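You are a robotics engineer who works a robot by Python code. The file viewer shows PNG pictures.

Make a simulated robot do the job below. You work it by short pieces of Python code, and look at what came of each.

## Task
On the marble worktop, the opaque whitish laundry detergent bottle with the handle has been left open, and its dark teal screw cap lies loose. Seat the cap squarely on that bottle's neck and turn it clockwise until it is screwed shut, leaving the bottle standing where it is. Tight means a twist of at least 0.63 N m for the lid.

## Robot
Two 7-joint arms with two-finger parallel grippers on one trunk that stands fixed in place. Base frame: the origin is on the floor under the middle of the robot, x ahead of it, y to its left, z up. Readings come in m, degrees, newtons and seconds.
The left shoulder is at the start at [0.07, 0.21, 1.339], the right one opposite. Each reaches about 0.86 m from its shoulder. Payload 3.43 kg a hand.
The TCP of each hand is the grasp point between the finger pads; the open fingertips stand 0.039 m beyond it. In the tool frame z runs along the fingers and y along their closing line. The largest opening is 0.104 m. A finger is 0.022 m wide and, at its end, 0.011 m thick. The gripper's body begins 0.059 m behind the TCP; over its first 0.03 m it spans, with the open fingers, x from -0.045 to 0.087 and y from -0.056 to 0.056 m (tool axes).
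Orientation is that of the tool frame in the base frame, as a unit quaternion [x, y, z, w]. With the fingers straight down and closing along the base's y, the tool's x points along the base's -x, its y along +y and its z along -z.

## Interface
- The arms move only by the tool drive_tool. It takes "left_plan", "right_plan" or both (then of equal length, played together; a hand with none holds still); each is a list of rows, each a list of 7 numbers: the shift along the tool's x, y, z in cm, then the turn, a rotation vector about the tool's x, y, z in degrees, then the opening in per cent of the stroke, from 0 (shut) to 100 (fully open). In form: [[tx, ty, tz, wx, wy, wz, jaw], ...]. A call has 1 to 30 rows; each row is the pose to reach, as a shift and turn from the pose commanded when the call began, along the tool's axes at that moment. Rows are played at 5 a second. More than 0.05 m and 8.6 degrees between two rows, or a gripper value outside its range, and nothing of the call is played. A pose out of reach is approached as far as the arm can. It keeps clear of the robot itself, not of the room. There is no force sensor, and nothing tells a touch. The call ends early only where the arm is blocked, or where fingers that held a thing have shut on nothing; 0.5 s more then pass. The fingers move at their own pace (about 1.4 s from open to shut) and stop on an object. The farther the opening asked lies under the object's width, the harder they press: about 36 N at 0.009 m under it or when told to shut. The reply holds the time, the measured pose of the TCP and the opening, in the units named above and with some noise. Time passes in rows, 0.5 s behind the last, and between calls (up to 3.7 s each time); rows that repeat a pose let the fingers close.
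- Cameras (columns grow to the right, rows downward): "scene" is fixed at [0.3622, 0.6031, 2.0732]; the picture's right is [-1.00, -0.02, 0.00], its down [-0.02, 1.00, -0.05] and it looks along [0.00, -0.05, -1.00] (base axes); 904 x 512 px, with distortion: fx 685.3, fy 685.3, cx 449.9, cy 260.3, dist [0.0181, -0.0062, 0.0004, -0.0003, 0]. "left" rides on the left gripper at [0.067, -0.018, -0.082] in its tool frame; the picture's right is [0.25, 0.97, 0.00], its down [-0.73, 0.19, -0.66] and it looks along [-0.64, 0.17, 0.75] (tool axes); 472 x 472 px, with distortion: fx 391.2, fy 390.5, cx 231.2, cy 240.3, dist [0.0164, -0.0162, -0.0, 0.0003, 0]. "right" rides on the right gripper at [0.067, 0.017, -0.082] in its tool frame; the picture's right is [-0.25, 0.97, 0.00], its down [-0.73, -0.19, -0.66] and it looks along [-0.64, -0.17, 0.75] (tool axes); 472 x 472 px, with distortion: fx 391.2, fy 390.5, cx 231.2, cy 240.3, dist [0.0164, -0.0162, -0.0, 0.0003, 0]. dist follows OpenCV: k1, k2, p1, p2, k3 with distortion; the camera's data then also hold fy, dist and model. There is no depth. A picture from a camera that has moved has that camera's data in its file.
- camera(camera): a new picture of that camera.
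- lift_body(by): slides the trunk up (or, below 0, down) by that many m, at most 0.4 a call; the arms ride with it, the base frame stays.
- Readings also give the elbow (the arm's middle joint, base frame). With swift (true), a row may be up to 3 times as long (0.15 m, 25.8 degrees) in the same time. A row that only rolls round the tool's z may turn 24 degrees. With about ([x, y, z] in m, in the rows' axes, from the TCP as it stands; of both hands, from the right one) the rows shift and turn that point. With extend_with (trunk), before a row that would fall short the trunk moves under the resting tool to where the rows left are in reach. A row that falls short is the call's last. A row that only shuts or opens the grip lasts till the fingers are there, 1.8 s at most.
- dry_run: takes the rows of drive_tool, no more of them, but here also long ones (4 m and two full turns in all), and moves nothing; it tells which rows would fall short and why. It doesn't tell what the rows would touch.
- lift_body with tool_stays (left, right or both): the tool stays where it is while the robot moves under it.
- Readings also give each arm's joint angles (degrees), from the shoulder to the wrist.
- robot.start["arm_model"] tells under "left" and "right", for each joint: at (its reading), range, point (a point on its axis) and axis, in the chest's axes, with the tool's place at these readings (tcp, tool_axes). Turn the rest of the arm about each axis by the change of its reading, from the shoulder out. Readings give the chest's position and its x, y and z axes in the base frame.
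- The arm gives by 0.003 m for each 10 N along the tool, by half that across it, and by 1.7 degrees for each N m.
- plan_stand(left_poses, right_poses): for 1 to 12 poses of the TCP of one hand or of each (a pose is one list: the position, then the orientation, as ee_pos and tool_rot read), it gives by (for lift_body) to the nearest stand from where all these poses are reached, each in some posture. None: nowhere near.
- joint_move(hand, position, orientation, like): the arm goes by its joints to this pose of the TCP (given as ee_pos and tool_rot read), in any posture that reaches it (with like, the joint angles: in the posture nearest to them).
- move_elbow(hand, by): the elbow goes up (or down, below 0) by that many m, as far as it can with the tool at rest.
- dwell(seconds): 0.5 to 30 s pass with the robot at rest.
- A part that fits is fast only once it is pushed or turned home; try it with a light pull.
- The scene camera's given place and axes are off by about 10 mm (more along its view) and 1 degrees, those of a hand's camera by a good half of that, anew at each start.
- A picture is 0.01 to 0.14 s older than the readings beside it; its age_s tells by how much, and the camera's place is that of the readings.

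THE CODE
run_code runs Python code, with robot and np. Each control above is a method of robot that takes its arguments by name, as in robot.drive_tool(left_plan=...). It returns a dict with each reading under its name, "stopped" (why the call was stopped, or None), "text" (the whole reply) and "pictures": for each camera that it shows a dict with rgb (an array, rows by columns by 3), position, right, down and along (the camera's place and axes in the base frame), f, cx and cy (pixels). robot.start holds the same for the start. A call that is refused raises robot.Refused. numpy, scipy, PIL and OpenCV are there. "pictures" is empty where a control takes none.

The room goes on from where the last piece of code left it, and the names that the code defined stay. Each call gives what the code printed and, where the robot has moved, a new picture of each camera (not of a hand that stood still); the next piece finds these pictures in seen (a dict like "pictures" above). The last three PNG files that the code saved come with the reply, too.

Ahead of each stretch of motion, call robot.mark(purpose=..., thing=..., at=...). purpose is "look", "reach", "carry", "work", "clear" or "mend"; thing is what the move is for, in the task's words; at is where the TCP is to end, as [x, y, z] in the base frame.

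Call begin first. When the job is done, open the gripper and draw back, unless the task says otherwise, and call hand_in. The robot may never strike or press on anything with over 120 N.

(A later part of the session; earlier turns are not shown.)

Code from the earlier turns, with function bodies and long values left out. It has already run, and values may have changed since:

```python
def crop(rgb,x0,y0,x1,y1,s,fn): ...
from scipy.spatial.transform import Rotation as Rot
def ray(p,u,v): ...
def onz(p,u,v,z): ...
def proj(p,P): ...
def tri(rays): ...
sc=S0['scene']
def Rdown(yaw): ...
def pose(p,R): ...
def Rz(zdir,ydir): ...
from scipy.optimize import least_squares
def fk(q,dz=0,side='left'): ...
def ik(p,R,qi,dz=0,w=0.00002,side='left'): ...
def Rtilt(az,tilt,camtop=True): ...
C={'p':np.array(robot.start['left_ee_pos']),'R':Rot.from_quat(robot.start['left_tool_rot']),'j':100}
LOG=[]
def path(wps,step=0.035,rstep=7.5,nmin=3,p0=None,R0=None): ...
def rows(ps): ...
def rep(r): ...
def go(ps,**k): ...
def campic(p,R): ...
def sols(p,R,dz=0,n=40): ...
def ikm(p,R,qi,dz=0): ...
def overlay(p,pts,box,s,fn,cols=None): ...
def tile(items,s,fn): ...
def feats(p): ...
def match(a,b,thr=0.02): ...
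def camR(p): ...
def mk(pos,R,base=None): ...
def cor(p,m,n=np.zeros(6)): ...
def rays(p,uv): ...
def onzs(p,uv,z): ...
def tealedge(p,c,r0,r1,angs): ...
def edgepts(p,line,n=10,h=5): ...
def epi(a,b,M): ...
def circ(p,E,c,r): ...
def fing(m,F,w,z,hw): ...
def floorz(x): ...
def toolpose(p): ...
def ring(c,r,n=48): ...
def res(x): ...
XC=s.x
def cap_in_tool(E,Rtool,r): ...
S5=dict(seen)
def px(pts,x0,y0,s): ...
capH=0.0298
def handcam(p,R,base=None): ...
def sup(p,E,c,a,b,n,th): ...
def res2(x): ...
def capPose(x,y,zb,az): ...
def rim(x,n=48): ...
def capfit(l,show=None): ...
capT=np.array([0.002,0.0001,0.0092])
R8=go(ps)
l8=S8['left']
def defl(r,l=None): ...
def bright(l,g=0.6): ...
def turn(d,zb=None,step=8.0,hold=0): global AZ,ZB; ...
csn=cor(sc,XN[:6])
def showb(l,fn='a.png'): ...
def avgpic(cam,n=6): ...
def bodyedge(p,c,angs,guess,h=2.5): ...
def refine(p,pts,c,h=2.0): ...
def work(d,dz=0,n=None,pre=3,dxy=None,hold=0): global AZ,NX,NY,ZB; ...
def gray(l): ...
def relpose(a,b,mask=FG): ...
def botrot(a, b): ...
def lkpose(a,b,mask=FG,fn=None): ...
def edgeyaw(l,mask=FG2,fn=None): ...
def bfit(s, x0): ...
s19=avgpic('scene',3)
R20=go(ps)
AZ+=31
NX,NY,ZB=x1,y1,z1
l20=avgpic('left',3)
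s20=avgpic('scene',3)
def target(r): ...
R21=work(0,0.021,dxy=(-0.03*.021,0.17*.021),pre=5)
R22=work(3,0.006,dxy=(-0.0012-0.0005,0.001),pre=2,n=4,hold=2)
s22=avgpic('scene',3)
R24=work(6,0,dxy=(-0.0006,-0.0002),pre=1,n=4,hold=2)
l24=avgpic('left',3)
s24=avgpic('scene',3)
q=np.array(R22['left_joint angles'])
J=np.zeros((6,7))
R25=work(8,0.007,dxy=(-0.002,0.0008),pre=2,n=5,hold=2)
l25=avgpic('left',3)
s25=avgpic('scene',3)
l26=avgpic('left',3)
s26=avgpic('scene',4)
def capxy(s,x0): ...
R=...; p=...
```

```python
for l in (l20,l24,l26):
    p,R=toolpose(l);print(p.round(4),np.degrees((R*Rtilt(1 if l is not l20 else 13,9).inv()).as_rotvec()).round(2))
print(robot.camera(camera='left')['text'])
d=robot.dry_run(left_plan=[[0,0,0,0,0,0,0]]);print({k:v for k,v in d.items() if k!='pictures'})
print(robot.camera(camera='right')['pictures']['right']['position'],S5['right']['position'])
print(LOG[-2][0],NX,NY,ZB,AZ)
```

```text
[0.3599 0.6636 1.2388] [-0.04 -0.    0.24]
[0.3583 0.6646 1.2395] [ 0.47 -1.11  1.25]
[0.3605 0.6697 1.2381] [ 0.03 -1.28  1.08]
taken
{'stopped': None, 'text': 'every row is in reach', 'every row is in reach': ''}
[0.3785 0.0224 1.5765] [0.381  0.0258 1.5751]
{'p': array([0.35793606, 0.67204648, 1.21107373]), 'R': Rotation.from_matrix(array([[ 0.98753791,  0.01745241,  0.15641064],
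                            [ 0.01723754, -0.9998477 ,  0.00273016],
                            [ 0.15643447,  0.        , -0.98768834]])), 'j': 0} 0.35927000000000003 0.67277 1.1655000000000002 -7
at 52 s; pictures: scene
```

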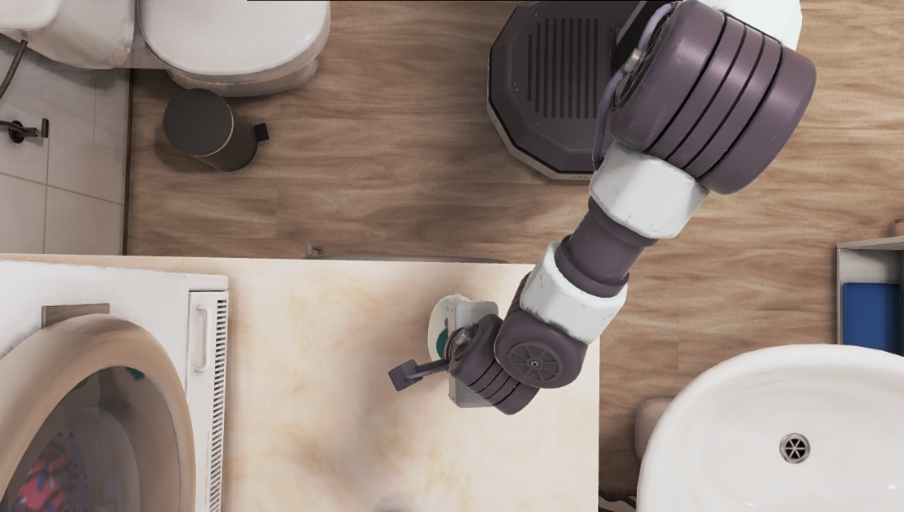

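```python
R26=robot.dwell(seconds=0.5);print(R26['text'])
p,R,_=fk(np.array(R26['left_joint angles']),.1);Rr=Rot.from_quat(R26['left_tool_rot'])
print(p,np.degrees((R*Rtilt(1,9).inv()).as_rotvec()),np.degrees((Rr*Rtilt(1,9).inv()).as_rotvec()))
l26=avgpic('left',3);s26=avgpic('scene',4);relpose(l24,l26);botrot(l24,l26);print(bfit(s26,np.array([.364,.669,-.08])),capxy(s26,np.array([.364,.67])),toolpose(l26)[0])
```

```text
t: 52.1
left_ee_pos: [0.3603, 0.6707, 1.2395]
left_tool_rot: [0.996, 0.017, 0.089, 0.0]
left_gripper_width: 0.0453
left_joint angles: [-30.6, 135.2, -50.1, 84.6, 11.5, 37.7, -53.4]
left_elbow: [0.2082, 0.4772, 1.6325]
right_ee_pos: [0.4445, 0.0053, 1.4935]
right_tool_rot: [0.0, 1.0, -0.001, -0.001]
right_gripper_width: 0.1039
right_joint angles: [158.1, -3.3, -133.7, 89.8, -38.7, 68.0, -171.8]
right_elbow: [0.2201, -0.1675, 1.7598]
trunk travel left (down, up): [-0.935, 0.005]
chest position: [0.0032, 0.002, 1.4395]
chest axes: [[1.0, 0.0, -0.0019], [0.0, 1.0, -0.0006], [0.0019, 0.0006, 1.0]]
[0.35859047 0.67002368 1.2386806 ] [-0.20404355 -1.17377381  1.02892021] [-0.14224491 -1.21360979  0.94199954]
top shift mm [3.15 5.32 0.83] lean change deg [-0.033  0.707] yaw -0.22 base shift mm [3.33 1.41]
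px shift: handle, ribs, base, left, right, cap top [[0.15, 2.28], [-0.02, 0.77], [-1.75, 4.36], [0.32, 4.34], [0.04, 2.22], [-0.37, 0.57]]
(array([0.3635, 0.6672]), np.float64(-7.7), np.float64(0.17)) (array([0.3656, 0.6717]), np.float64(0.25)) [0.3610749  0.67056717 1.23918712]
at 52 s; pictures: scene
```

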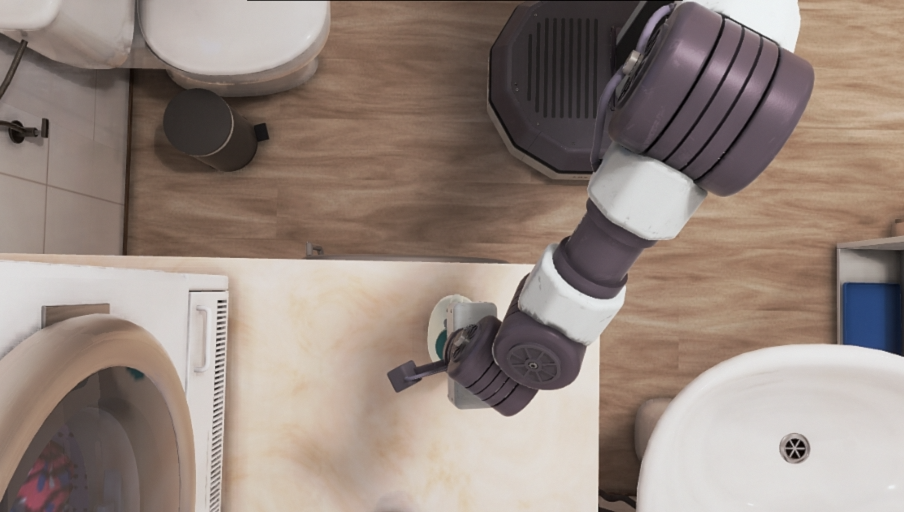

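```python
C['p']=np.array([0.3617,0.6752,1.2307]);C['R']=Rot.from_rotvec(np.radians([-0.5,-0.95,0.9]))*Rtilt(1,9)
TL=10.7;Rn=Rtilt(0,TL)
c_new=cap_in_tool(tealedge(l26,(219,219),64,84,np.arange(50,150,8)),Rn,XC[9]);c_old=cap_in_tool(tealedge(l8,(219,217),64,84,np.arange(50,150,8)),Rtilt(0,9),XC[9]);print(c_new,c_old)
capT=capT+np.clip(c_new[1]-c_old[1],-.001,.001);axT=Rn.inv().apply([0,0,-1]);capB=capT+axT*capH;print(capB)
def capPose(x,y,zb,az):
    R=Rtilt(az,TL);return np.array([x,y,zb])-R.apply(capB),R
NX,NY,ZB,AZ=0.3629,0.6688,1.1995,2.0
ps=path([(*capPose(NX,NY,ZB,AZ),0)],nmin=2)+[(*capPose(NX,NY,ZB,AZ+a),0) for a in (4,11,18,22,22)]
print(np.round(rows(ps)[1],2))
robot.mark(purpose='mend',thing='laundry detergent bottle',at=[float(x) for x in ps[-1][0]])
R27=go(ps);AZ+=22;defl(R27);print(R27['chest axes'])
l27=avgpic('left',3);s27=avgpic('scene',3);botrot(l26,l27);print(bfit(s27,np.array([.362,.667,.3])))
```

```text
(array([ 0.00305632, -0.00025841, -0.00867043]), array([0.00139337, 0.00025841, 0.00908713]), np.float64(0.09071833470910677)) (array([ 0.00338757, -0.00007827, -0.00864936]), array([0.00199281, 0.00007827, 0.0090728 ]), np.float64(0.08931331108214309))
[-0.0041323   0.00028013  0.03849619]
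[-0.08  0.62 -0.76  0.53  0.76 -0.01  0.  ]
t 53.7 stopped None pos [0.3586 0.6654 1.2379] err mm [-1.4 -2.4 -0.2] rot err [0.53 0.02 0.04] w 0.0453 q [-27.1, 137.2, -47.9, 91.5, 2.7, 30.0, -35.2] elbow [0.2006, 0.4667, 1.6464] chest [0.0033, 0.0051, 1.4385]
fk err mm [ 0.4 -1.1 -0.8] fk rot [ 0.75 -0.23  0.09]
[[1.0, 0.0, -0.0034], [0.0, 1.0, -0.0034], [0.0034, 0.0034, 1.0]]
px shift: handle, ribs, base, left, right, cap top [[-1.1, 0.55], [-0.04, 0.32], [3.91, 0.96], [-1.01, -0.89], [2.61, 2.56], [-1.48, 0.19]]
(array([0.3631, 0.6692]), np.float64(17.9), np.float64(0.09))
at 54 s; pictures: scene, left
```

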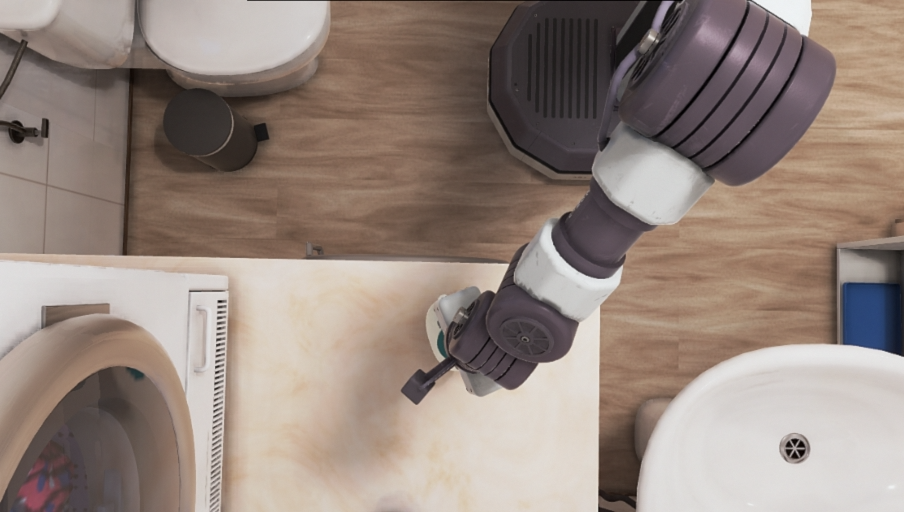

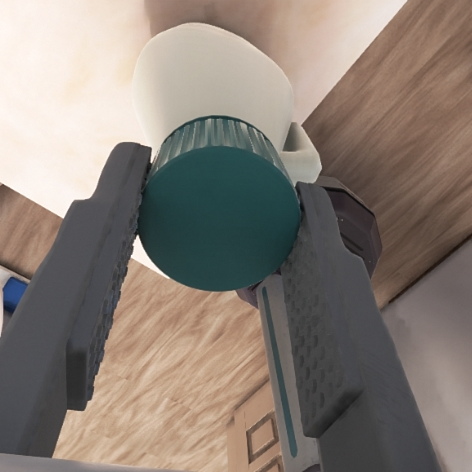

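```python
s27=avgpic('scene',5);l27=avgpic('left',3)
for s_,th in ((s19,-.47),(s20,0),(s22,0),(s24,-.07),(s26,-.1),(s27,.3)):
    b=bfit(s_,np.array([.363,.667,th]));c=capxy(s_,np.array([.363,.667]));print(b,c,'top-mid mm',((c[0]-b[0])*1000).round(1))
p,R=toolpose(l27);print((p-C['p']).round(4),np.degrees((R*C['R'].inv()).as_rotvec()).round(2),(p+R.apply(capB)).round(4))
tile([(s20,(400,275,510,390)),(s27,(400,275,510,390))],6,'a.png')
tile([(l24,(110,0,340,300)),(l27,(110,0,340,300))],3,'b.png')
```

```text
(array([0.3638, 0.6665]), np.float64(-26.8), np.float64(0.15)) (array([0.3639, 0.6669]), np.float64(0.16)) top-mid mm [0.1 0.4]
(array([0.3633, 0.6655]), np.float64(-0.0), np.float64(0.14)) (array([0.3633, 0.6666]), np.float64(0.49)) top-mid mm [0.  1.1]
(array([0.3631, 0.6654]), np.float64(0.2), np.float64(0.13)) (array([0.3629, 0.6644]), np.float64(0.43)) top-mid mm [-0.2 -1. ]
(array([0.362 , 0.6667]), np.float64(-3.7), np.float64(0.11)) (array([0.3623, 0.667 ]), np.float64(0.14)) top-mid mm [0.3 0.3]
(array([0.3635, 0.6672]), np.float64(-7.7), np.float64(0.17)) (array([0.3655, 0.6717]), np.float64(0.24)) top-mid mm [2.  4.5]
(array([0.3631, 0.6692]), np.float64(17.9), np.float64(0.1)) (array([0.3639, 0.668 ]), np.float64(0.6)) top-mid mm [ 0.8 -1.2]
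[ 0.0004 -0.0041  0.0003] [ 0.56 -0.07  0.19] [0.3633 0.665  1.1998]
at 54 s; pictures: a.png, b.png
```

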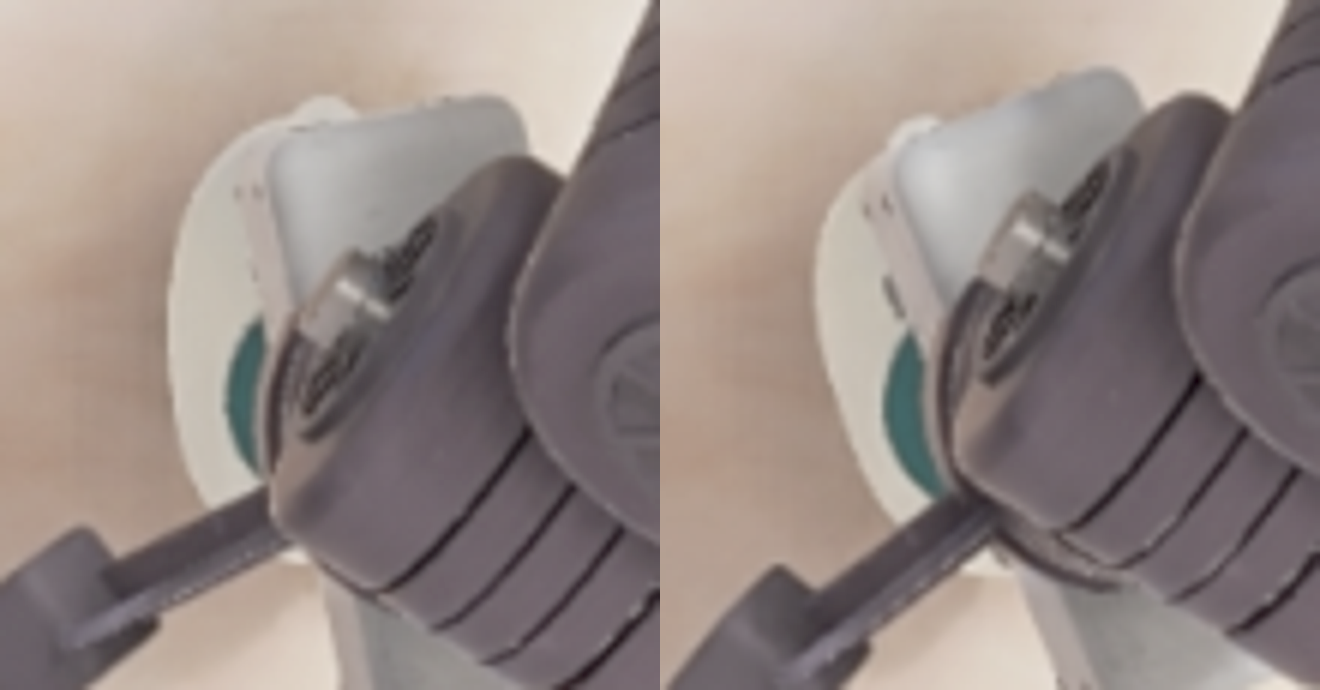

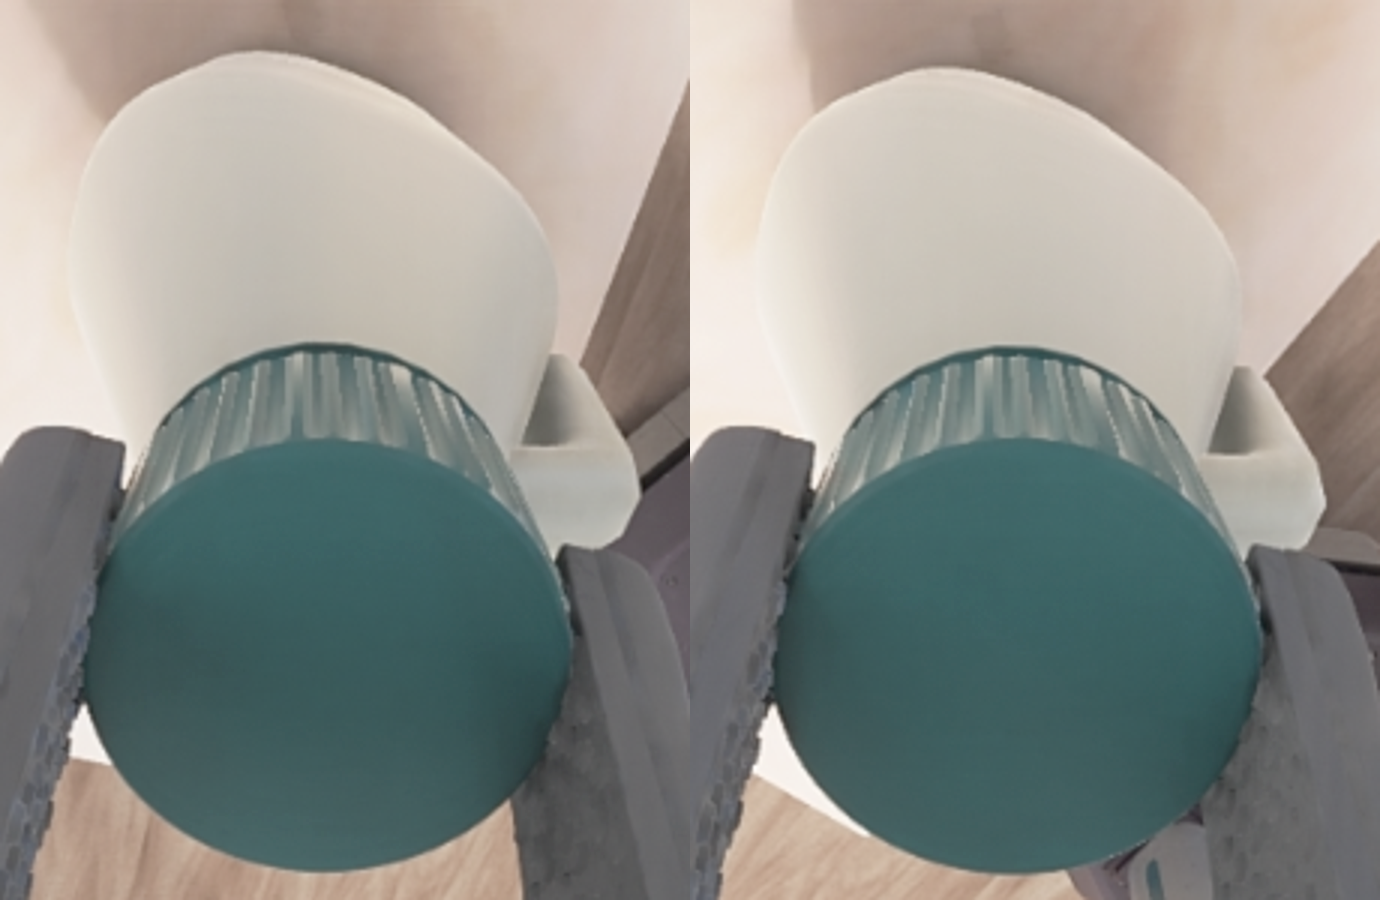

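```python
C['R']=Rot.from_rotvec(np.radians([0.45,0,0]))*C['R']
R28=work(0,0.027,dxy=(-0.003,0.0064),pre=5,hold=1);target(R28)
l28=avgpic('left',3);s28=avgpic('scene',3);relpose(l27,l28);botrot(l27,l28);print(bfit(s28,np.array([.363,.669,.3])))
```

```text
t 55.1 stopped None pos [0.3584 0.6658 1.2376] err mm [ 1.4 -8.4 26.5] rot err [ 0.75 -0.99  0.05] w 0.0453 q [-28.4, 135.1, -46.8, 88.4, 2.9, 30.8, -35.6] elbow [0.1996, 0.4767, 1.641] chest [-0.0017, -0.0072, 1.4395]
fk err mm [ 8.6  2.9 18.7] fk rot [ 0.54 -0.9  -0.01]
turned 240.0 chest tilt [-0.0013, -0.0046, 1.0] cap [0.362  0.6673 1.1991]
press mm 27.0 read 26.5 target tilt -0.001 -0.0049 is [-0.0013, -0.0046]
top shift mm [-0.54  1.43 -0.65] lean change deg [-0.833 -0.07 ] yaw 0.28 base shift mm [4.07 1.82]
px shift: handle, ribs, base, left, right, cap top [[-0.68, 2.12], [-0.2, 1.17], [-4.96, -1.53], [-0.25, 3.71], [-1.03, 3.48], [-2.29, 0.66]]
(array([0.3626, 0.67  ]), np.float64(18.2), np.float64(0.09))
at 55 s; pictures: scene, right
```

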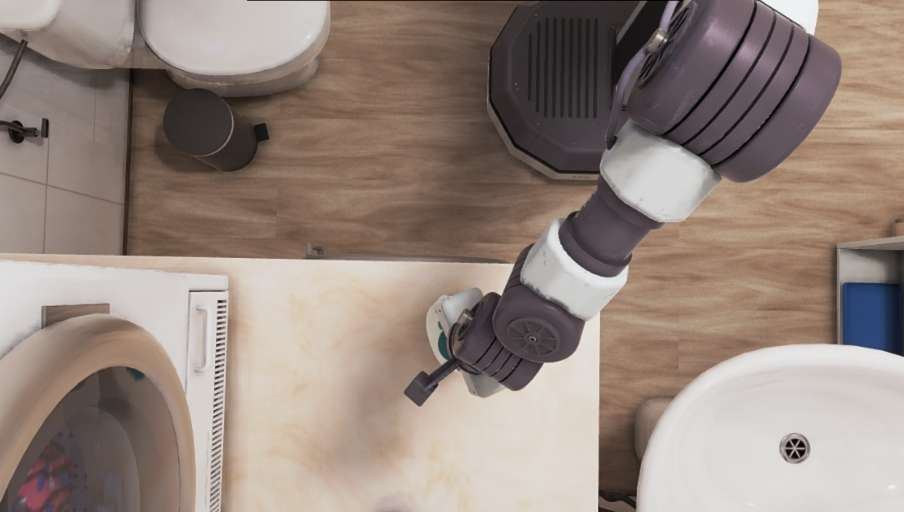

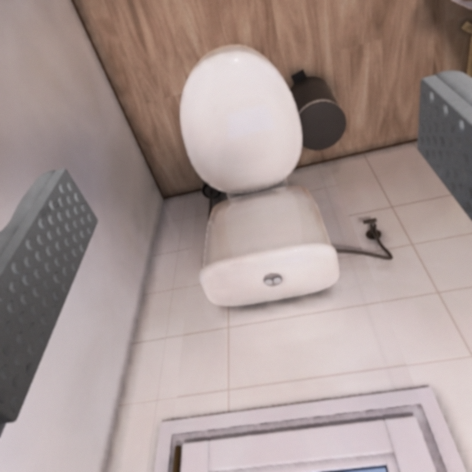

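```python
R29=work(6,0.0005,dxy=(-0.0018,0.0),pre=1,n=4,hold=2);target(R29)
l29=avgpic('left',3);s29=avgpic('scene',3);relpose(l28,l29);botrot(l28,l29);print(bfit(s29,np.array([.363,.669,.28])))
```

```text
t 56.6 stopped None pos [0.3566 0.6677 1.2384] err mm [ 1.5 -6.8 27.8] rot err [ 0.85 -1.04  0.69] w 0.0453 q [-28.3, 134.8, -48.0, 87.9, 4.8, 31.6, -40.5] elbow [0.1982, 0.4759, 1.6338] chest [-0.0015, -0.0067, 1.4392]
fk err mm [ 7.7  4.1 19.2] fk rot [ 0.66 -0.97  0.79]
turned 246.0 chest tilt [-0.0011, -0.0043, 1.0] cap [0.3603 0.669  1.1999]
press mm 27.5 read 27.8 target tilt -0.0011 -0.005 is [-0.0011, -0.0043]
top shift mm [-1.91  1.78 -0.18] lean change deg [-0.191 -0.224] yaw -5.19 base shift mm [-0.86  3.02]
px shift: handle, ribs, base, left, right, cap top [[0.44, 1.21], [0.15, 0.68], [0.34, 1.58], [0.62, 1.73], [-0.21, 0.23], [-0.54, 0.51]]
(array([0.3607, 0.671 ]), np.float64(12.3), np.float64(0.17))
at 57 s; pictures: scene, left
```

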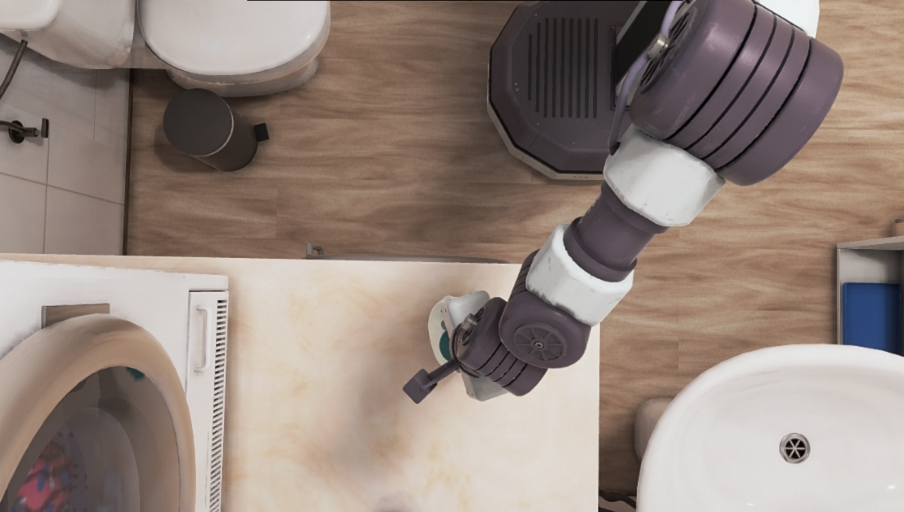

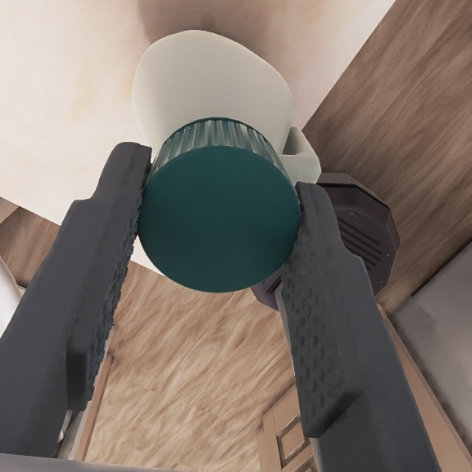

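```python
R30=work(4,0.0,dxy=(-0.0024,-0.0012),pre=1,n=3,hold=2);target(R30)
l30=avgpic('left',3);s30=avgpic('scene',3);relpose(l29,l30);botrot(l29,l30);print(bfit(s30,np.array([.361,.671,.18])))
```

```text
t 57.9 stopped None pos [0.3562 0.6676 1.2384] err mm [ 3.6 -5.9 27.8] rot err [ 0.93 -1.35  1.32] w 0.0453 q [-27.9, 134.8, -48.9, 88.1, 6.1, 31.7, -43.7] elbow [0.1986, 0.478, 1.6366] chest [-0.0001, -0.0051, 1.4397]
fk err mm [ 8.7  4.5 20.3] fk rot [ 0.83 -1.32  1.35]
turned 250.0 chest tilt [-0.0002, -0.0037, 1.0] cap [0.3602 0.6688 1.1999]
press mm 27.5 read 27.8 target tilt -0.0011 -0.005 is [-0.0002, -0.0037]
top shift mm [-0.65 -0.17 -0.23] lean change deg [-0.168 -0.182] yaw -3.53 base shift mm [0.28 0.83]
px shift: handle, ribs, base, left, right, cap top [[0.36, 0.27], [-0.07, 0.27], [0.34, 2.37], [0.21, 1.73], [-0.23, -1.5], [0.12, 0.18]]
(array([0.3606, 0.6704]), np.float64(8.5), np.float64(0.14))
at 58 s; pictures: scene, left
```

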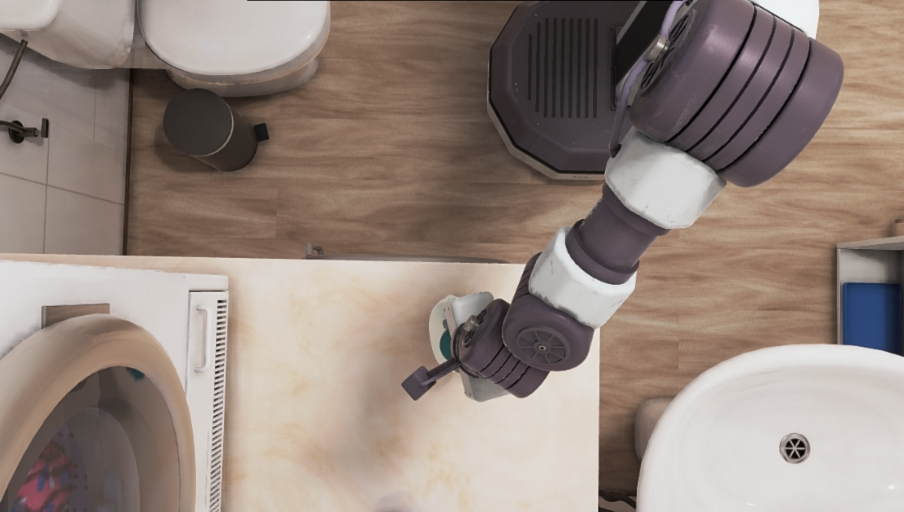

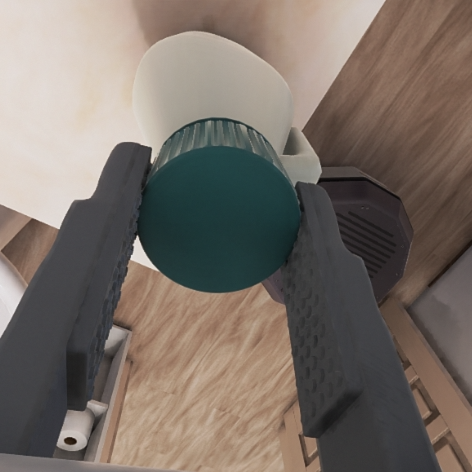

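```python
names={id(r):n for n,r in globals().items() if n[0]=='R' and isinstance(r,dict) and 'left_ee_pos' in r}
D=[]
icr={'R14':(24,2),'R15':(28,2),'R18':(1,10),'R23':(20,22),'R24':(18,11),'R29':(22,14),'R30':(-3,5)}
for c,r in LOG:
    n=names.get(id(r))
    if n is None or int(n[1:])<12 or n=='R25': continue
    q=np.array(r['left_joint angles']);p,R,_=fk(q,.1);J=np.zeros((6,7))
    for i in range(7):
        d=np.zeros(7);d[i]=0.01;p2,R2_,_=fk(q+d,.1);J[:3,i]=(p2-p)/np.radians(.01);J[3:,i]=(R2_*R.inv()).as_rotvec()/np.radians(.01)
    tl=np.array(r['chest axes'][2][:2]);Rr=Rot.from_quat(r['left_tool_rot'])
    cR=c['R'] if n!='R27' else Rot.from_rotvec(np.radians([0.45,0,0]))*c['R']
    er=((R*cR.inv()).as_rotvec()+(Rr*cR.inv()).as_rotvec()-np.array([-(tl[1]-.0018),tl[0]-.0031,0]))/2
    D.append(dict(n=n,J=J,e=np.r_[p-c['p'],er],R=R.as_matrix(),tl=tl-[.0032,.0027],lev=R.apply(capB),ep=int(int(n[1:])>25)))
def model(x,A):
    cK=np.exp(x[:7]);k=np.exp(x[7:9]);off=x[9:21].reshape(2,6);W=x[21:].reshape(-1,6);o=[(x[:7]-np.log([1/1400]*2+[1/900]*2+[1/350]*3))/1.2,[(x[7]-x[8])/.15,(x[6]-x[5])/.3,(x[5]-x[4])/.5,(x[0]-x[1])/.5]]
    o+=[((off-[-.0046,-.0062,.0033,0,0,0])/[.001,.001,.001,.004,.004,.003]).ravel()]
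    for d,w in zip(D,W):
        F=w[:3];Mb=w[3:]  # table's wrench about the base centre
        M=Mb+np.cross(d['lev']+[0,0,-.317],F)
        Ft=d['R'].T@F;e=np.r_[d['R']@(Ft*[.15e-3,.15e-3,.3e-3]),0.03*M]*A+d['J']@(cK*(d['J'].T@np.r_[F,M]))+off[d['ep']]
        M0=Mb+np.cross([.363,.667,.883],F)
        o+=[(e-d['e'])/np.array([.0004]*3+[.0015]*3),(k*np.array([M0[1],-M0[0]])-d['tl'])/1e-4]
        N=max(F[2],0)+6;cop=np.array([-Mb[1],Mb[0]])/N
        o.append((cop-np.array(icr[d['n']])*.00085)/.005 if d['n'] in icr else cop/.025)
        if d['n'] in('R20','R27'): o.append([(Mb[2]+.02)/.06])
    return np.concatenate(o)
for A in (1.0,0.7):
    x0=np.r_[np.log([1/1400]*2+[1/900]*2+[1/350]*3),np.log([2.5e-4]*2),[-.0046,-.0062,.0033,0,0,0]*2,np.concatenate([[0,0,-d['tl'][1]/.667/2.5e-4,0,0,0] for d in D])]
    k=least_squares(lambda x:model(x,A),x0,x_scale='jac');sd=np.sqrt(np.diag(np.linalg.inv(k.jac.T@k.jac)))
    print('A',A,'chi2',round(2*k.cost),len(k.fun)-len(x0),'K',np.exp(-k.x[:7]).round(),'k',np.exp(k.x[7:9]),'off',k.x[9:21].round(4))
    for d,w,s_ in zip(D,k.x[21:].reshape(-1,6),sd[21:].reshape(-1,6)): print('  ',d['n'],w.round(2),'T sd',s_[5].round(2))
```

```text
A 1.0 chi2 80 68 K [780. 860. 465. 383. 573. 565. 553.] k [0.00033574 0.00031694] off [-0.0048 -0.0061  0.0028 -0.     -0.0019  0.0029 -0.0036 -0.0064  0.0034 -0.001   0.0006  0.0007]
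   R12 [-1.54 -0.4   7.55  0.13 -0.26 -0.01] T sd 0.07
   R13 [-0.81 -0.88  8.83  0.3  -0.21  0.17] T sd 0.07
   R14 [-2.35 -0.82 16.94  0.12 -0.56  0.14] T sd 0.08
   R15 [-2.2  -0.58 16.39  0.02 -0.59  0.13] T sd 0.08
   R16 [-0.94 -1.01 16.41  0.12 -0.12  0.14] T sd 0.08
   R17 [-0.56 -1.06 16.3  -0.   -0.    0.41] T sd 0.08
   R18 [-0.87 -1.53 17.02  0.08 -0.03  0.44] T sd 0.08
   R20 [-0.03 -0.02  0.1   0.02  0.07  0.02] T sd 0.05
   R21 [-2.22 -2.77 23.73  0.42 -0.34  0.19] T sd 0.08
   R22 [-1.62 -3.44 29.63  0.68 -0.31  0.69] T sd 0.09
   R23 [-1.84 -3.37 29.63  0.7  -0.33  0.64] T sd 0.09
   R24 [-1.9  -2.35 30.01  0.2  -0.49  0.74] T sd 0.09
   R27 [ 0.15  0.75 -1.71 -0.11 -0.05 -0.01] T sd 0.05
   R28 [-2.45 -3.51 28.63  0.82 -0.66  0.21] T sd 0.08
   R29 [-2.16 -2.51 28.78  0.49 -0.58  0.6 ] T sd 0.09
   R30 [-0.02 -1.38 28.31  0.1   0.08  0.95] T sd 0.09
A 0.7 chi2 82 68 K [1098. 1245.  666.  550.  678.  660.  642.] k [0.00023627 0.00022307] off [-0.0049 -0.0061  0.0028 -0.0002 -0.0021  0.0032 -0.0035 -0.0063  0.0035 -0.0012  0.0003  0.0006]
   R12 [-2.14 -0.5  10.84  0.16 -0.35 -0.03] T sd 0.1
   R13 [-1.13 -1.18 12.67  0.4  -0.28  0.22] T sd 0.1
   R14 [-3.26 -1.07 24.26  0.15 -0.75  0.19] T sd 0.1
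   R15 [-3.04 -0.76 23.45  0.02 -0.8   0.17] T sd 0.1
   R16 [-1.3  -1.34 23.46  0.15 -0.14  0.19] T sd 0.1
   R17 [-0.77 -1.41 23.31 -0.02  0.02  0.57] T sd 0.1
   R18 [-1.23 -2.1  24.3   0.1  -0.03  0.61] T sd 0.1
   R20 [-0.09 -0.01  0.16  0.02  0.08  0.01] T sd 0.06
   R21 [-3.11 -3.8  33.93  0.57 -0.46  0.26] T sd 0.11
   R22 [-2.25 -4.75 42.33  0.92 -0.4   0.96] T sd 0.12
   R23 [-2.58 -4.63 42.34  0.95 -0.44  0.89] T sd 0.12
   R24 [-2.66 -3.21 42.85  0.27 -0.66  1.03] T sd 0.12
   R27 [ 0.23  0.98 -2.55 -0.1  -0.06 -0.02] T sd 0.06
   R28 [-3.47 -4.89 40.82  1.16 -0.91  0.3 ] T sd 0.11
   R29 [-3.04 -3.46 41.04  0.67 -0.79  0.84] T sd 0.12
   R30 [-0.05 -1.89 40.31  0.14  0.13  1.33] T sd 0.13
at 58 s; pictures: none, as the robot has not moved
```

```python
R31=work(9,0.0,n=5,hold=1);target(R31)
l31=avgpic('left',3);s31=avgpic('scene',3);relpose(l30,l31);botrot(l30,l31);print(bfit(s31,np.array([.361,.670,.02])),capxy(s31,np.array([.361,.670])))
```

```text
t 59.4 stopped None pos [0.3536 0.6688 1.2389] err mm [ 1.  -5.2 28.3] rot err [ 0.65 -1.57  1.04] w 0.0453 q [-28.4, 134.2, -50.1, 86.7, 9.4, 33.9, -51.7] elbow [0.1978, 0.4778, 1.6329] chest [-0.0003, -0.006, 1.4395]
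fk err mm [ 7.7  3.7 19.4] fk rot [ 0.49 -1.44  1.13]
turned 259.0 chest tilt [-0.0007, -0.0037, 1.0] cap [0.3578 0.6693 1.2004]
press mm 27.5 read 28.3 target tilt -0.0011 -0.005 is [-0.0007, -0.0037]
top shift mm [-1.71 -0.42 -0.64] lean change deg [-0.089  0.   ] yaw -9.19 base shift mm [-1.21 -0.42]
px shift: handle, ribs, base, left, right, cap top [[-0.06, -0.0], [-0.29, 0.08], [-0.33, 0.74], [-0.45, 1.57], [-0.56, -0.68], [-0.17, 0.02]]
(array([0.3591, 0.6695]), np.float64(-0.8), np.float64(0.12)) (array([0.3591, 0.6694]), np.float64(0.19))
at 59 s; pictures: scene, left
```

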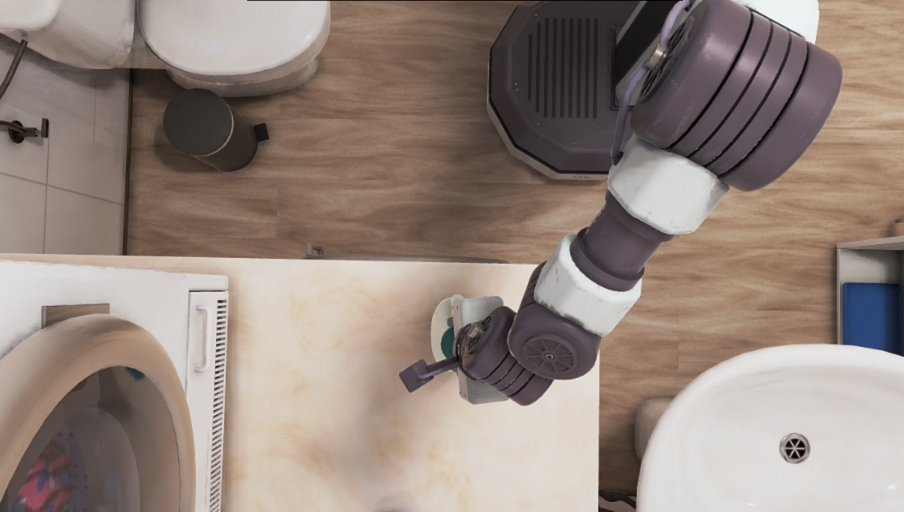

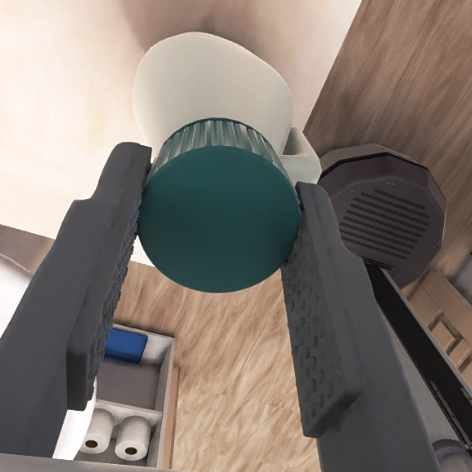

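```python
pa=(np.array(R31['left_ee_pos'])+toolpose(l31)[0])/2+[0.0006,0.002,-0.0015];Ra=Rot.from_rotvec(np.radians([0.5,-1.45,1.0]))*C['R']
ps=path([(pa,Ra,0)],nmin=4);ps+=[(pa,Ra,0),(pa,Ra,70)]
pe=np.array([0.37,0.53,1.38]);C['j']=70
ps+=path([(pa+[0,-0.003,0.06],Ra,90),(pe,Ra,100)],p0=pa,R0=Ra,step=0.035)
t=robot.dry_run(left_plan=rows(ps))['text'];print(t,pa)
assert 'every row' in t
robot.mark(purpose='clear',thing='dark teal screw cap',at=[float(x) for x in pe])
R32=go(ps)
s32=avgpic('scene',4);print(bfit(s32,np.array([.359,.670,0.])),capxy(s32,np.array([.359,.670])))
tile([(sc,(400,275,510,390)),(s32,(400,275,510,390))],6,'a.png')
```

```text
every row is in reach [0.35455395 0.67057907 1.23695946]
t 63.5 stopped None pos [0.3671 0.5261 1.3816] err mm [-2.9 -3.9  1.6] rot err [ 0.51  0.01 -0.15] w 0.103 q [1.8, 145.5, -27.2, 110.7, -32.9, 35.8, -52.2] elbow [0.087, 0.4192, 1.7247] chest [0.0034, 0.0028, 1.4399]
(array([0.359 , 0.6697]), np.float64(-1.2), np.float64(0.11)) (array([0.3592, 0.6696]), np.float64(0.14))
at 63 s; pictures: scene, right, left, a.png
```

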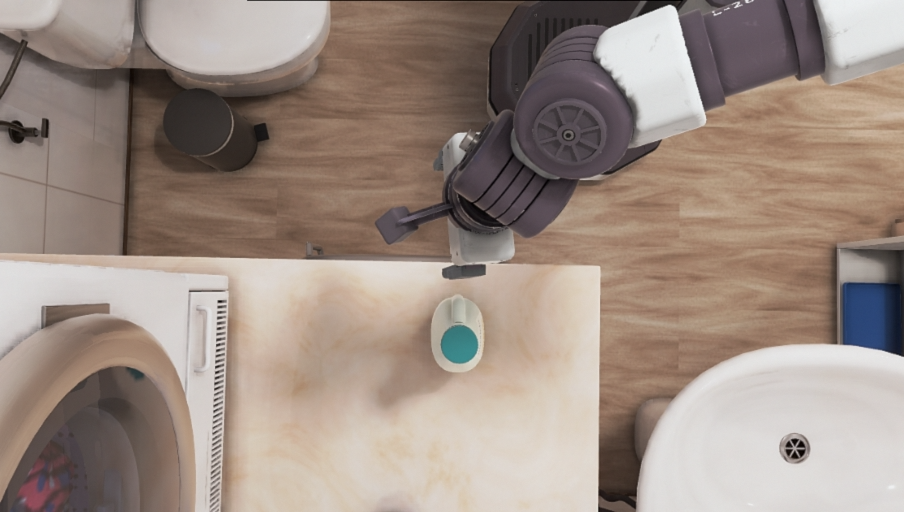

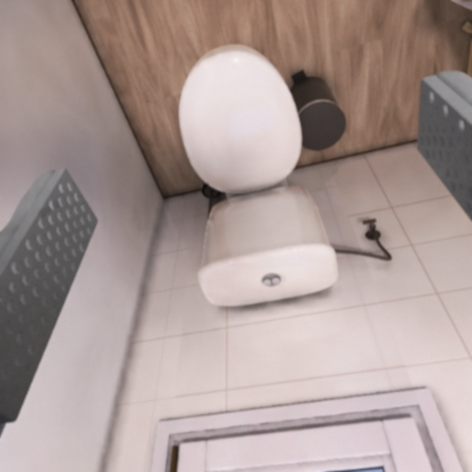

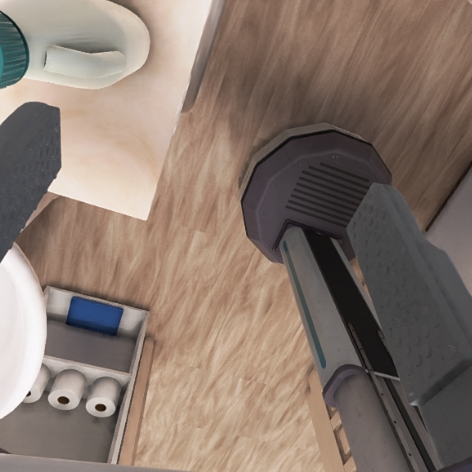

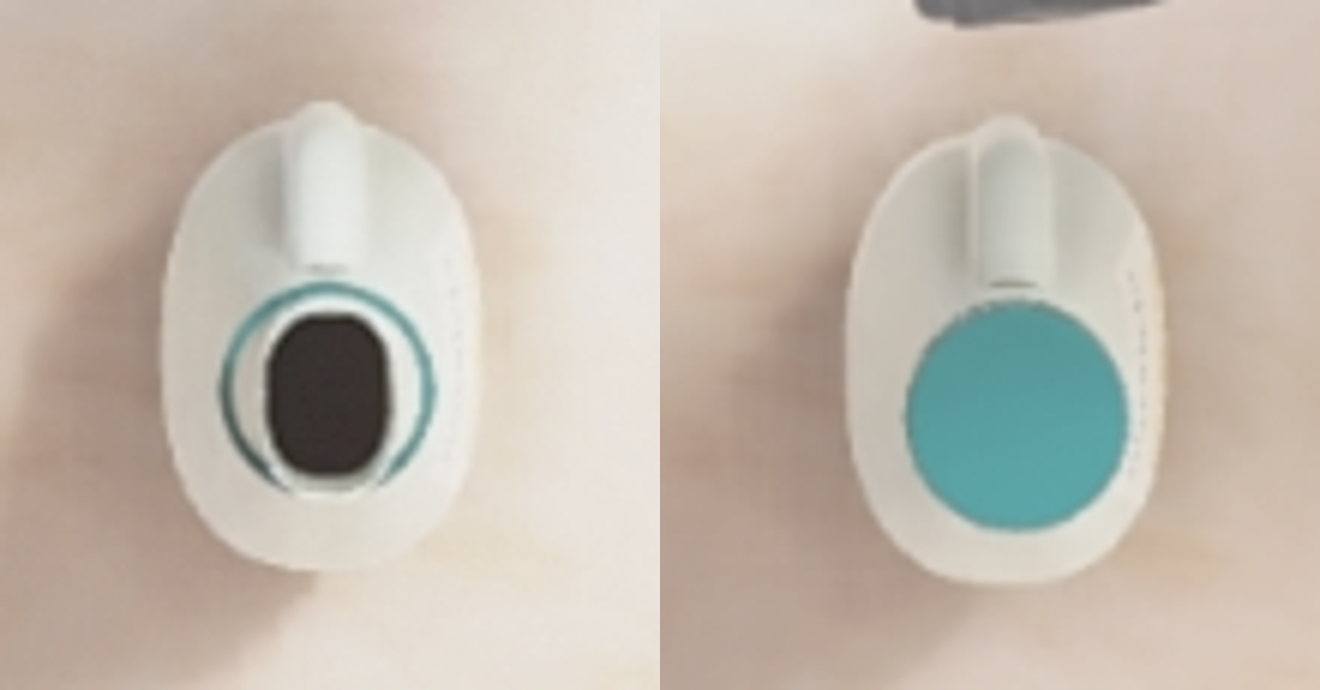

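Request:
hand_in()

```text
Handed in.
```

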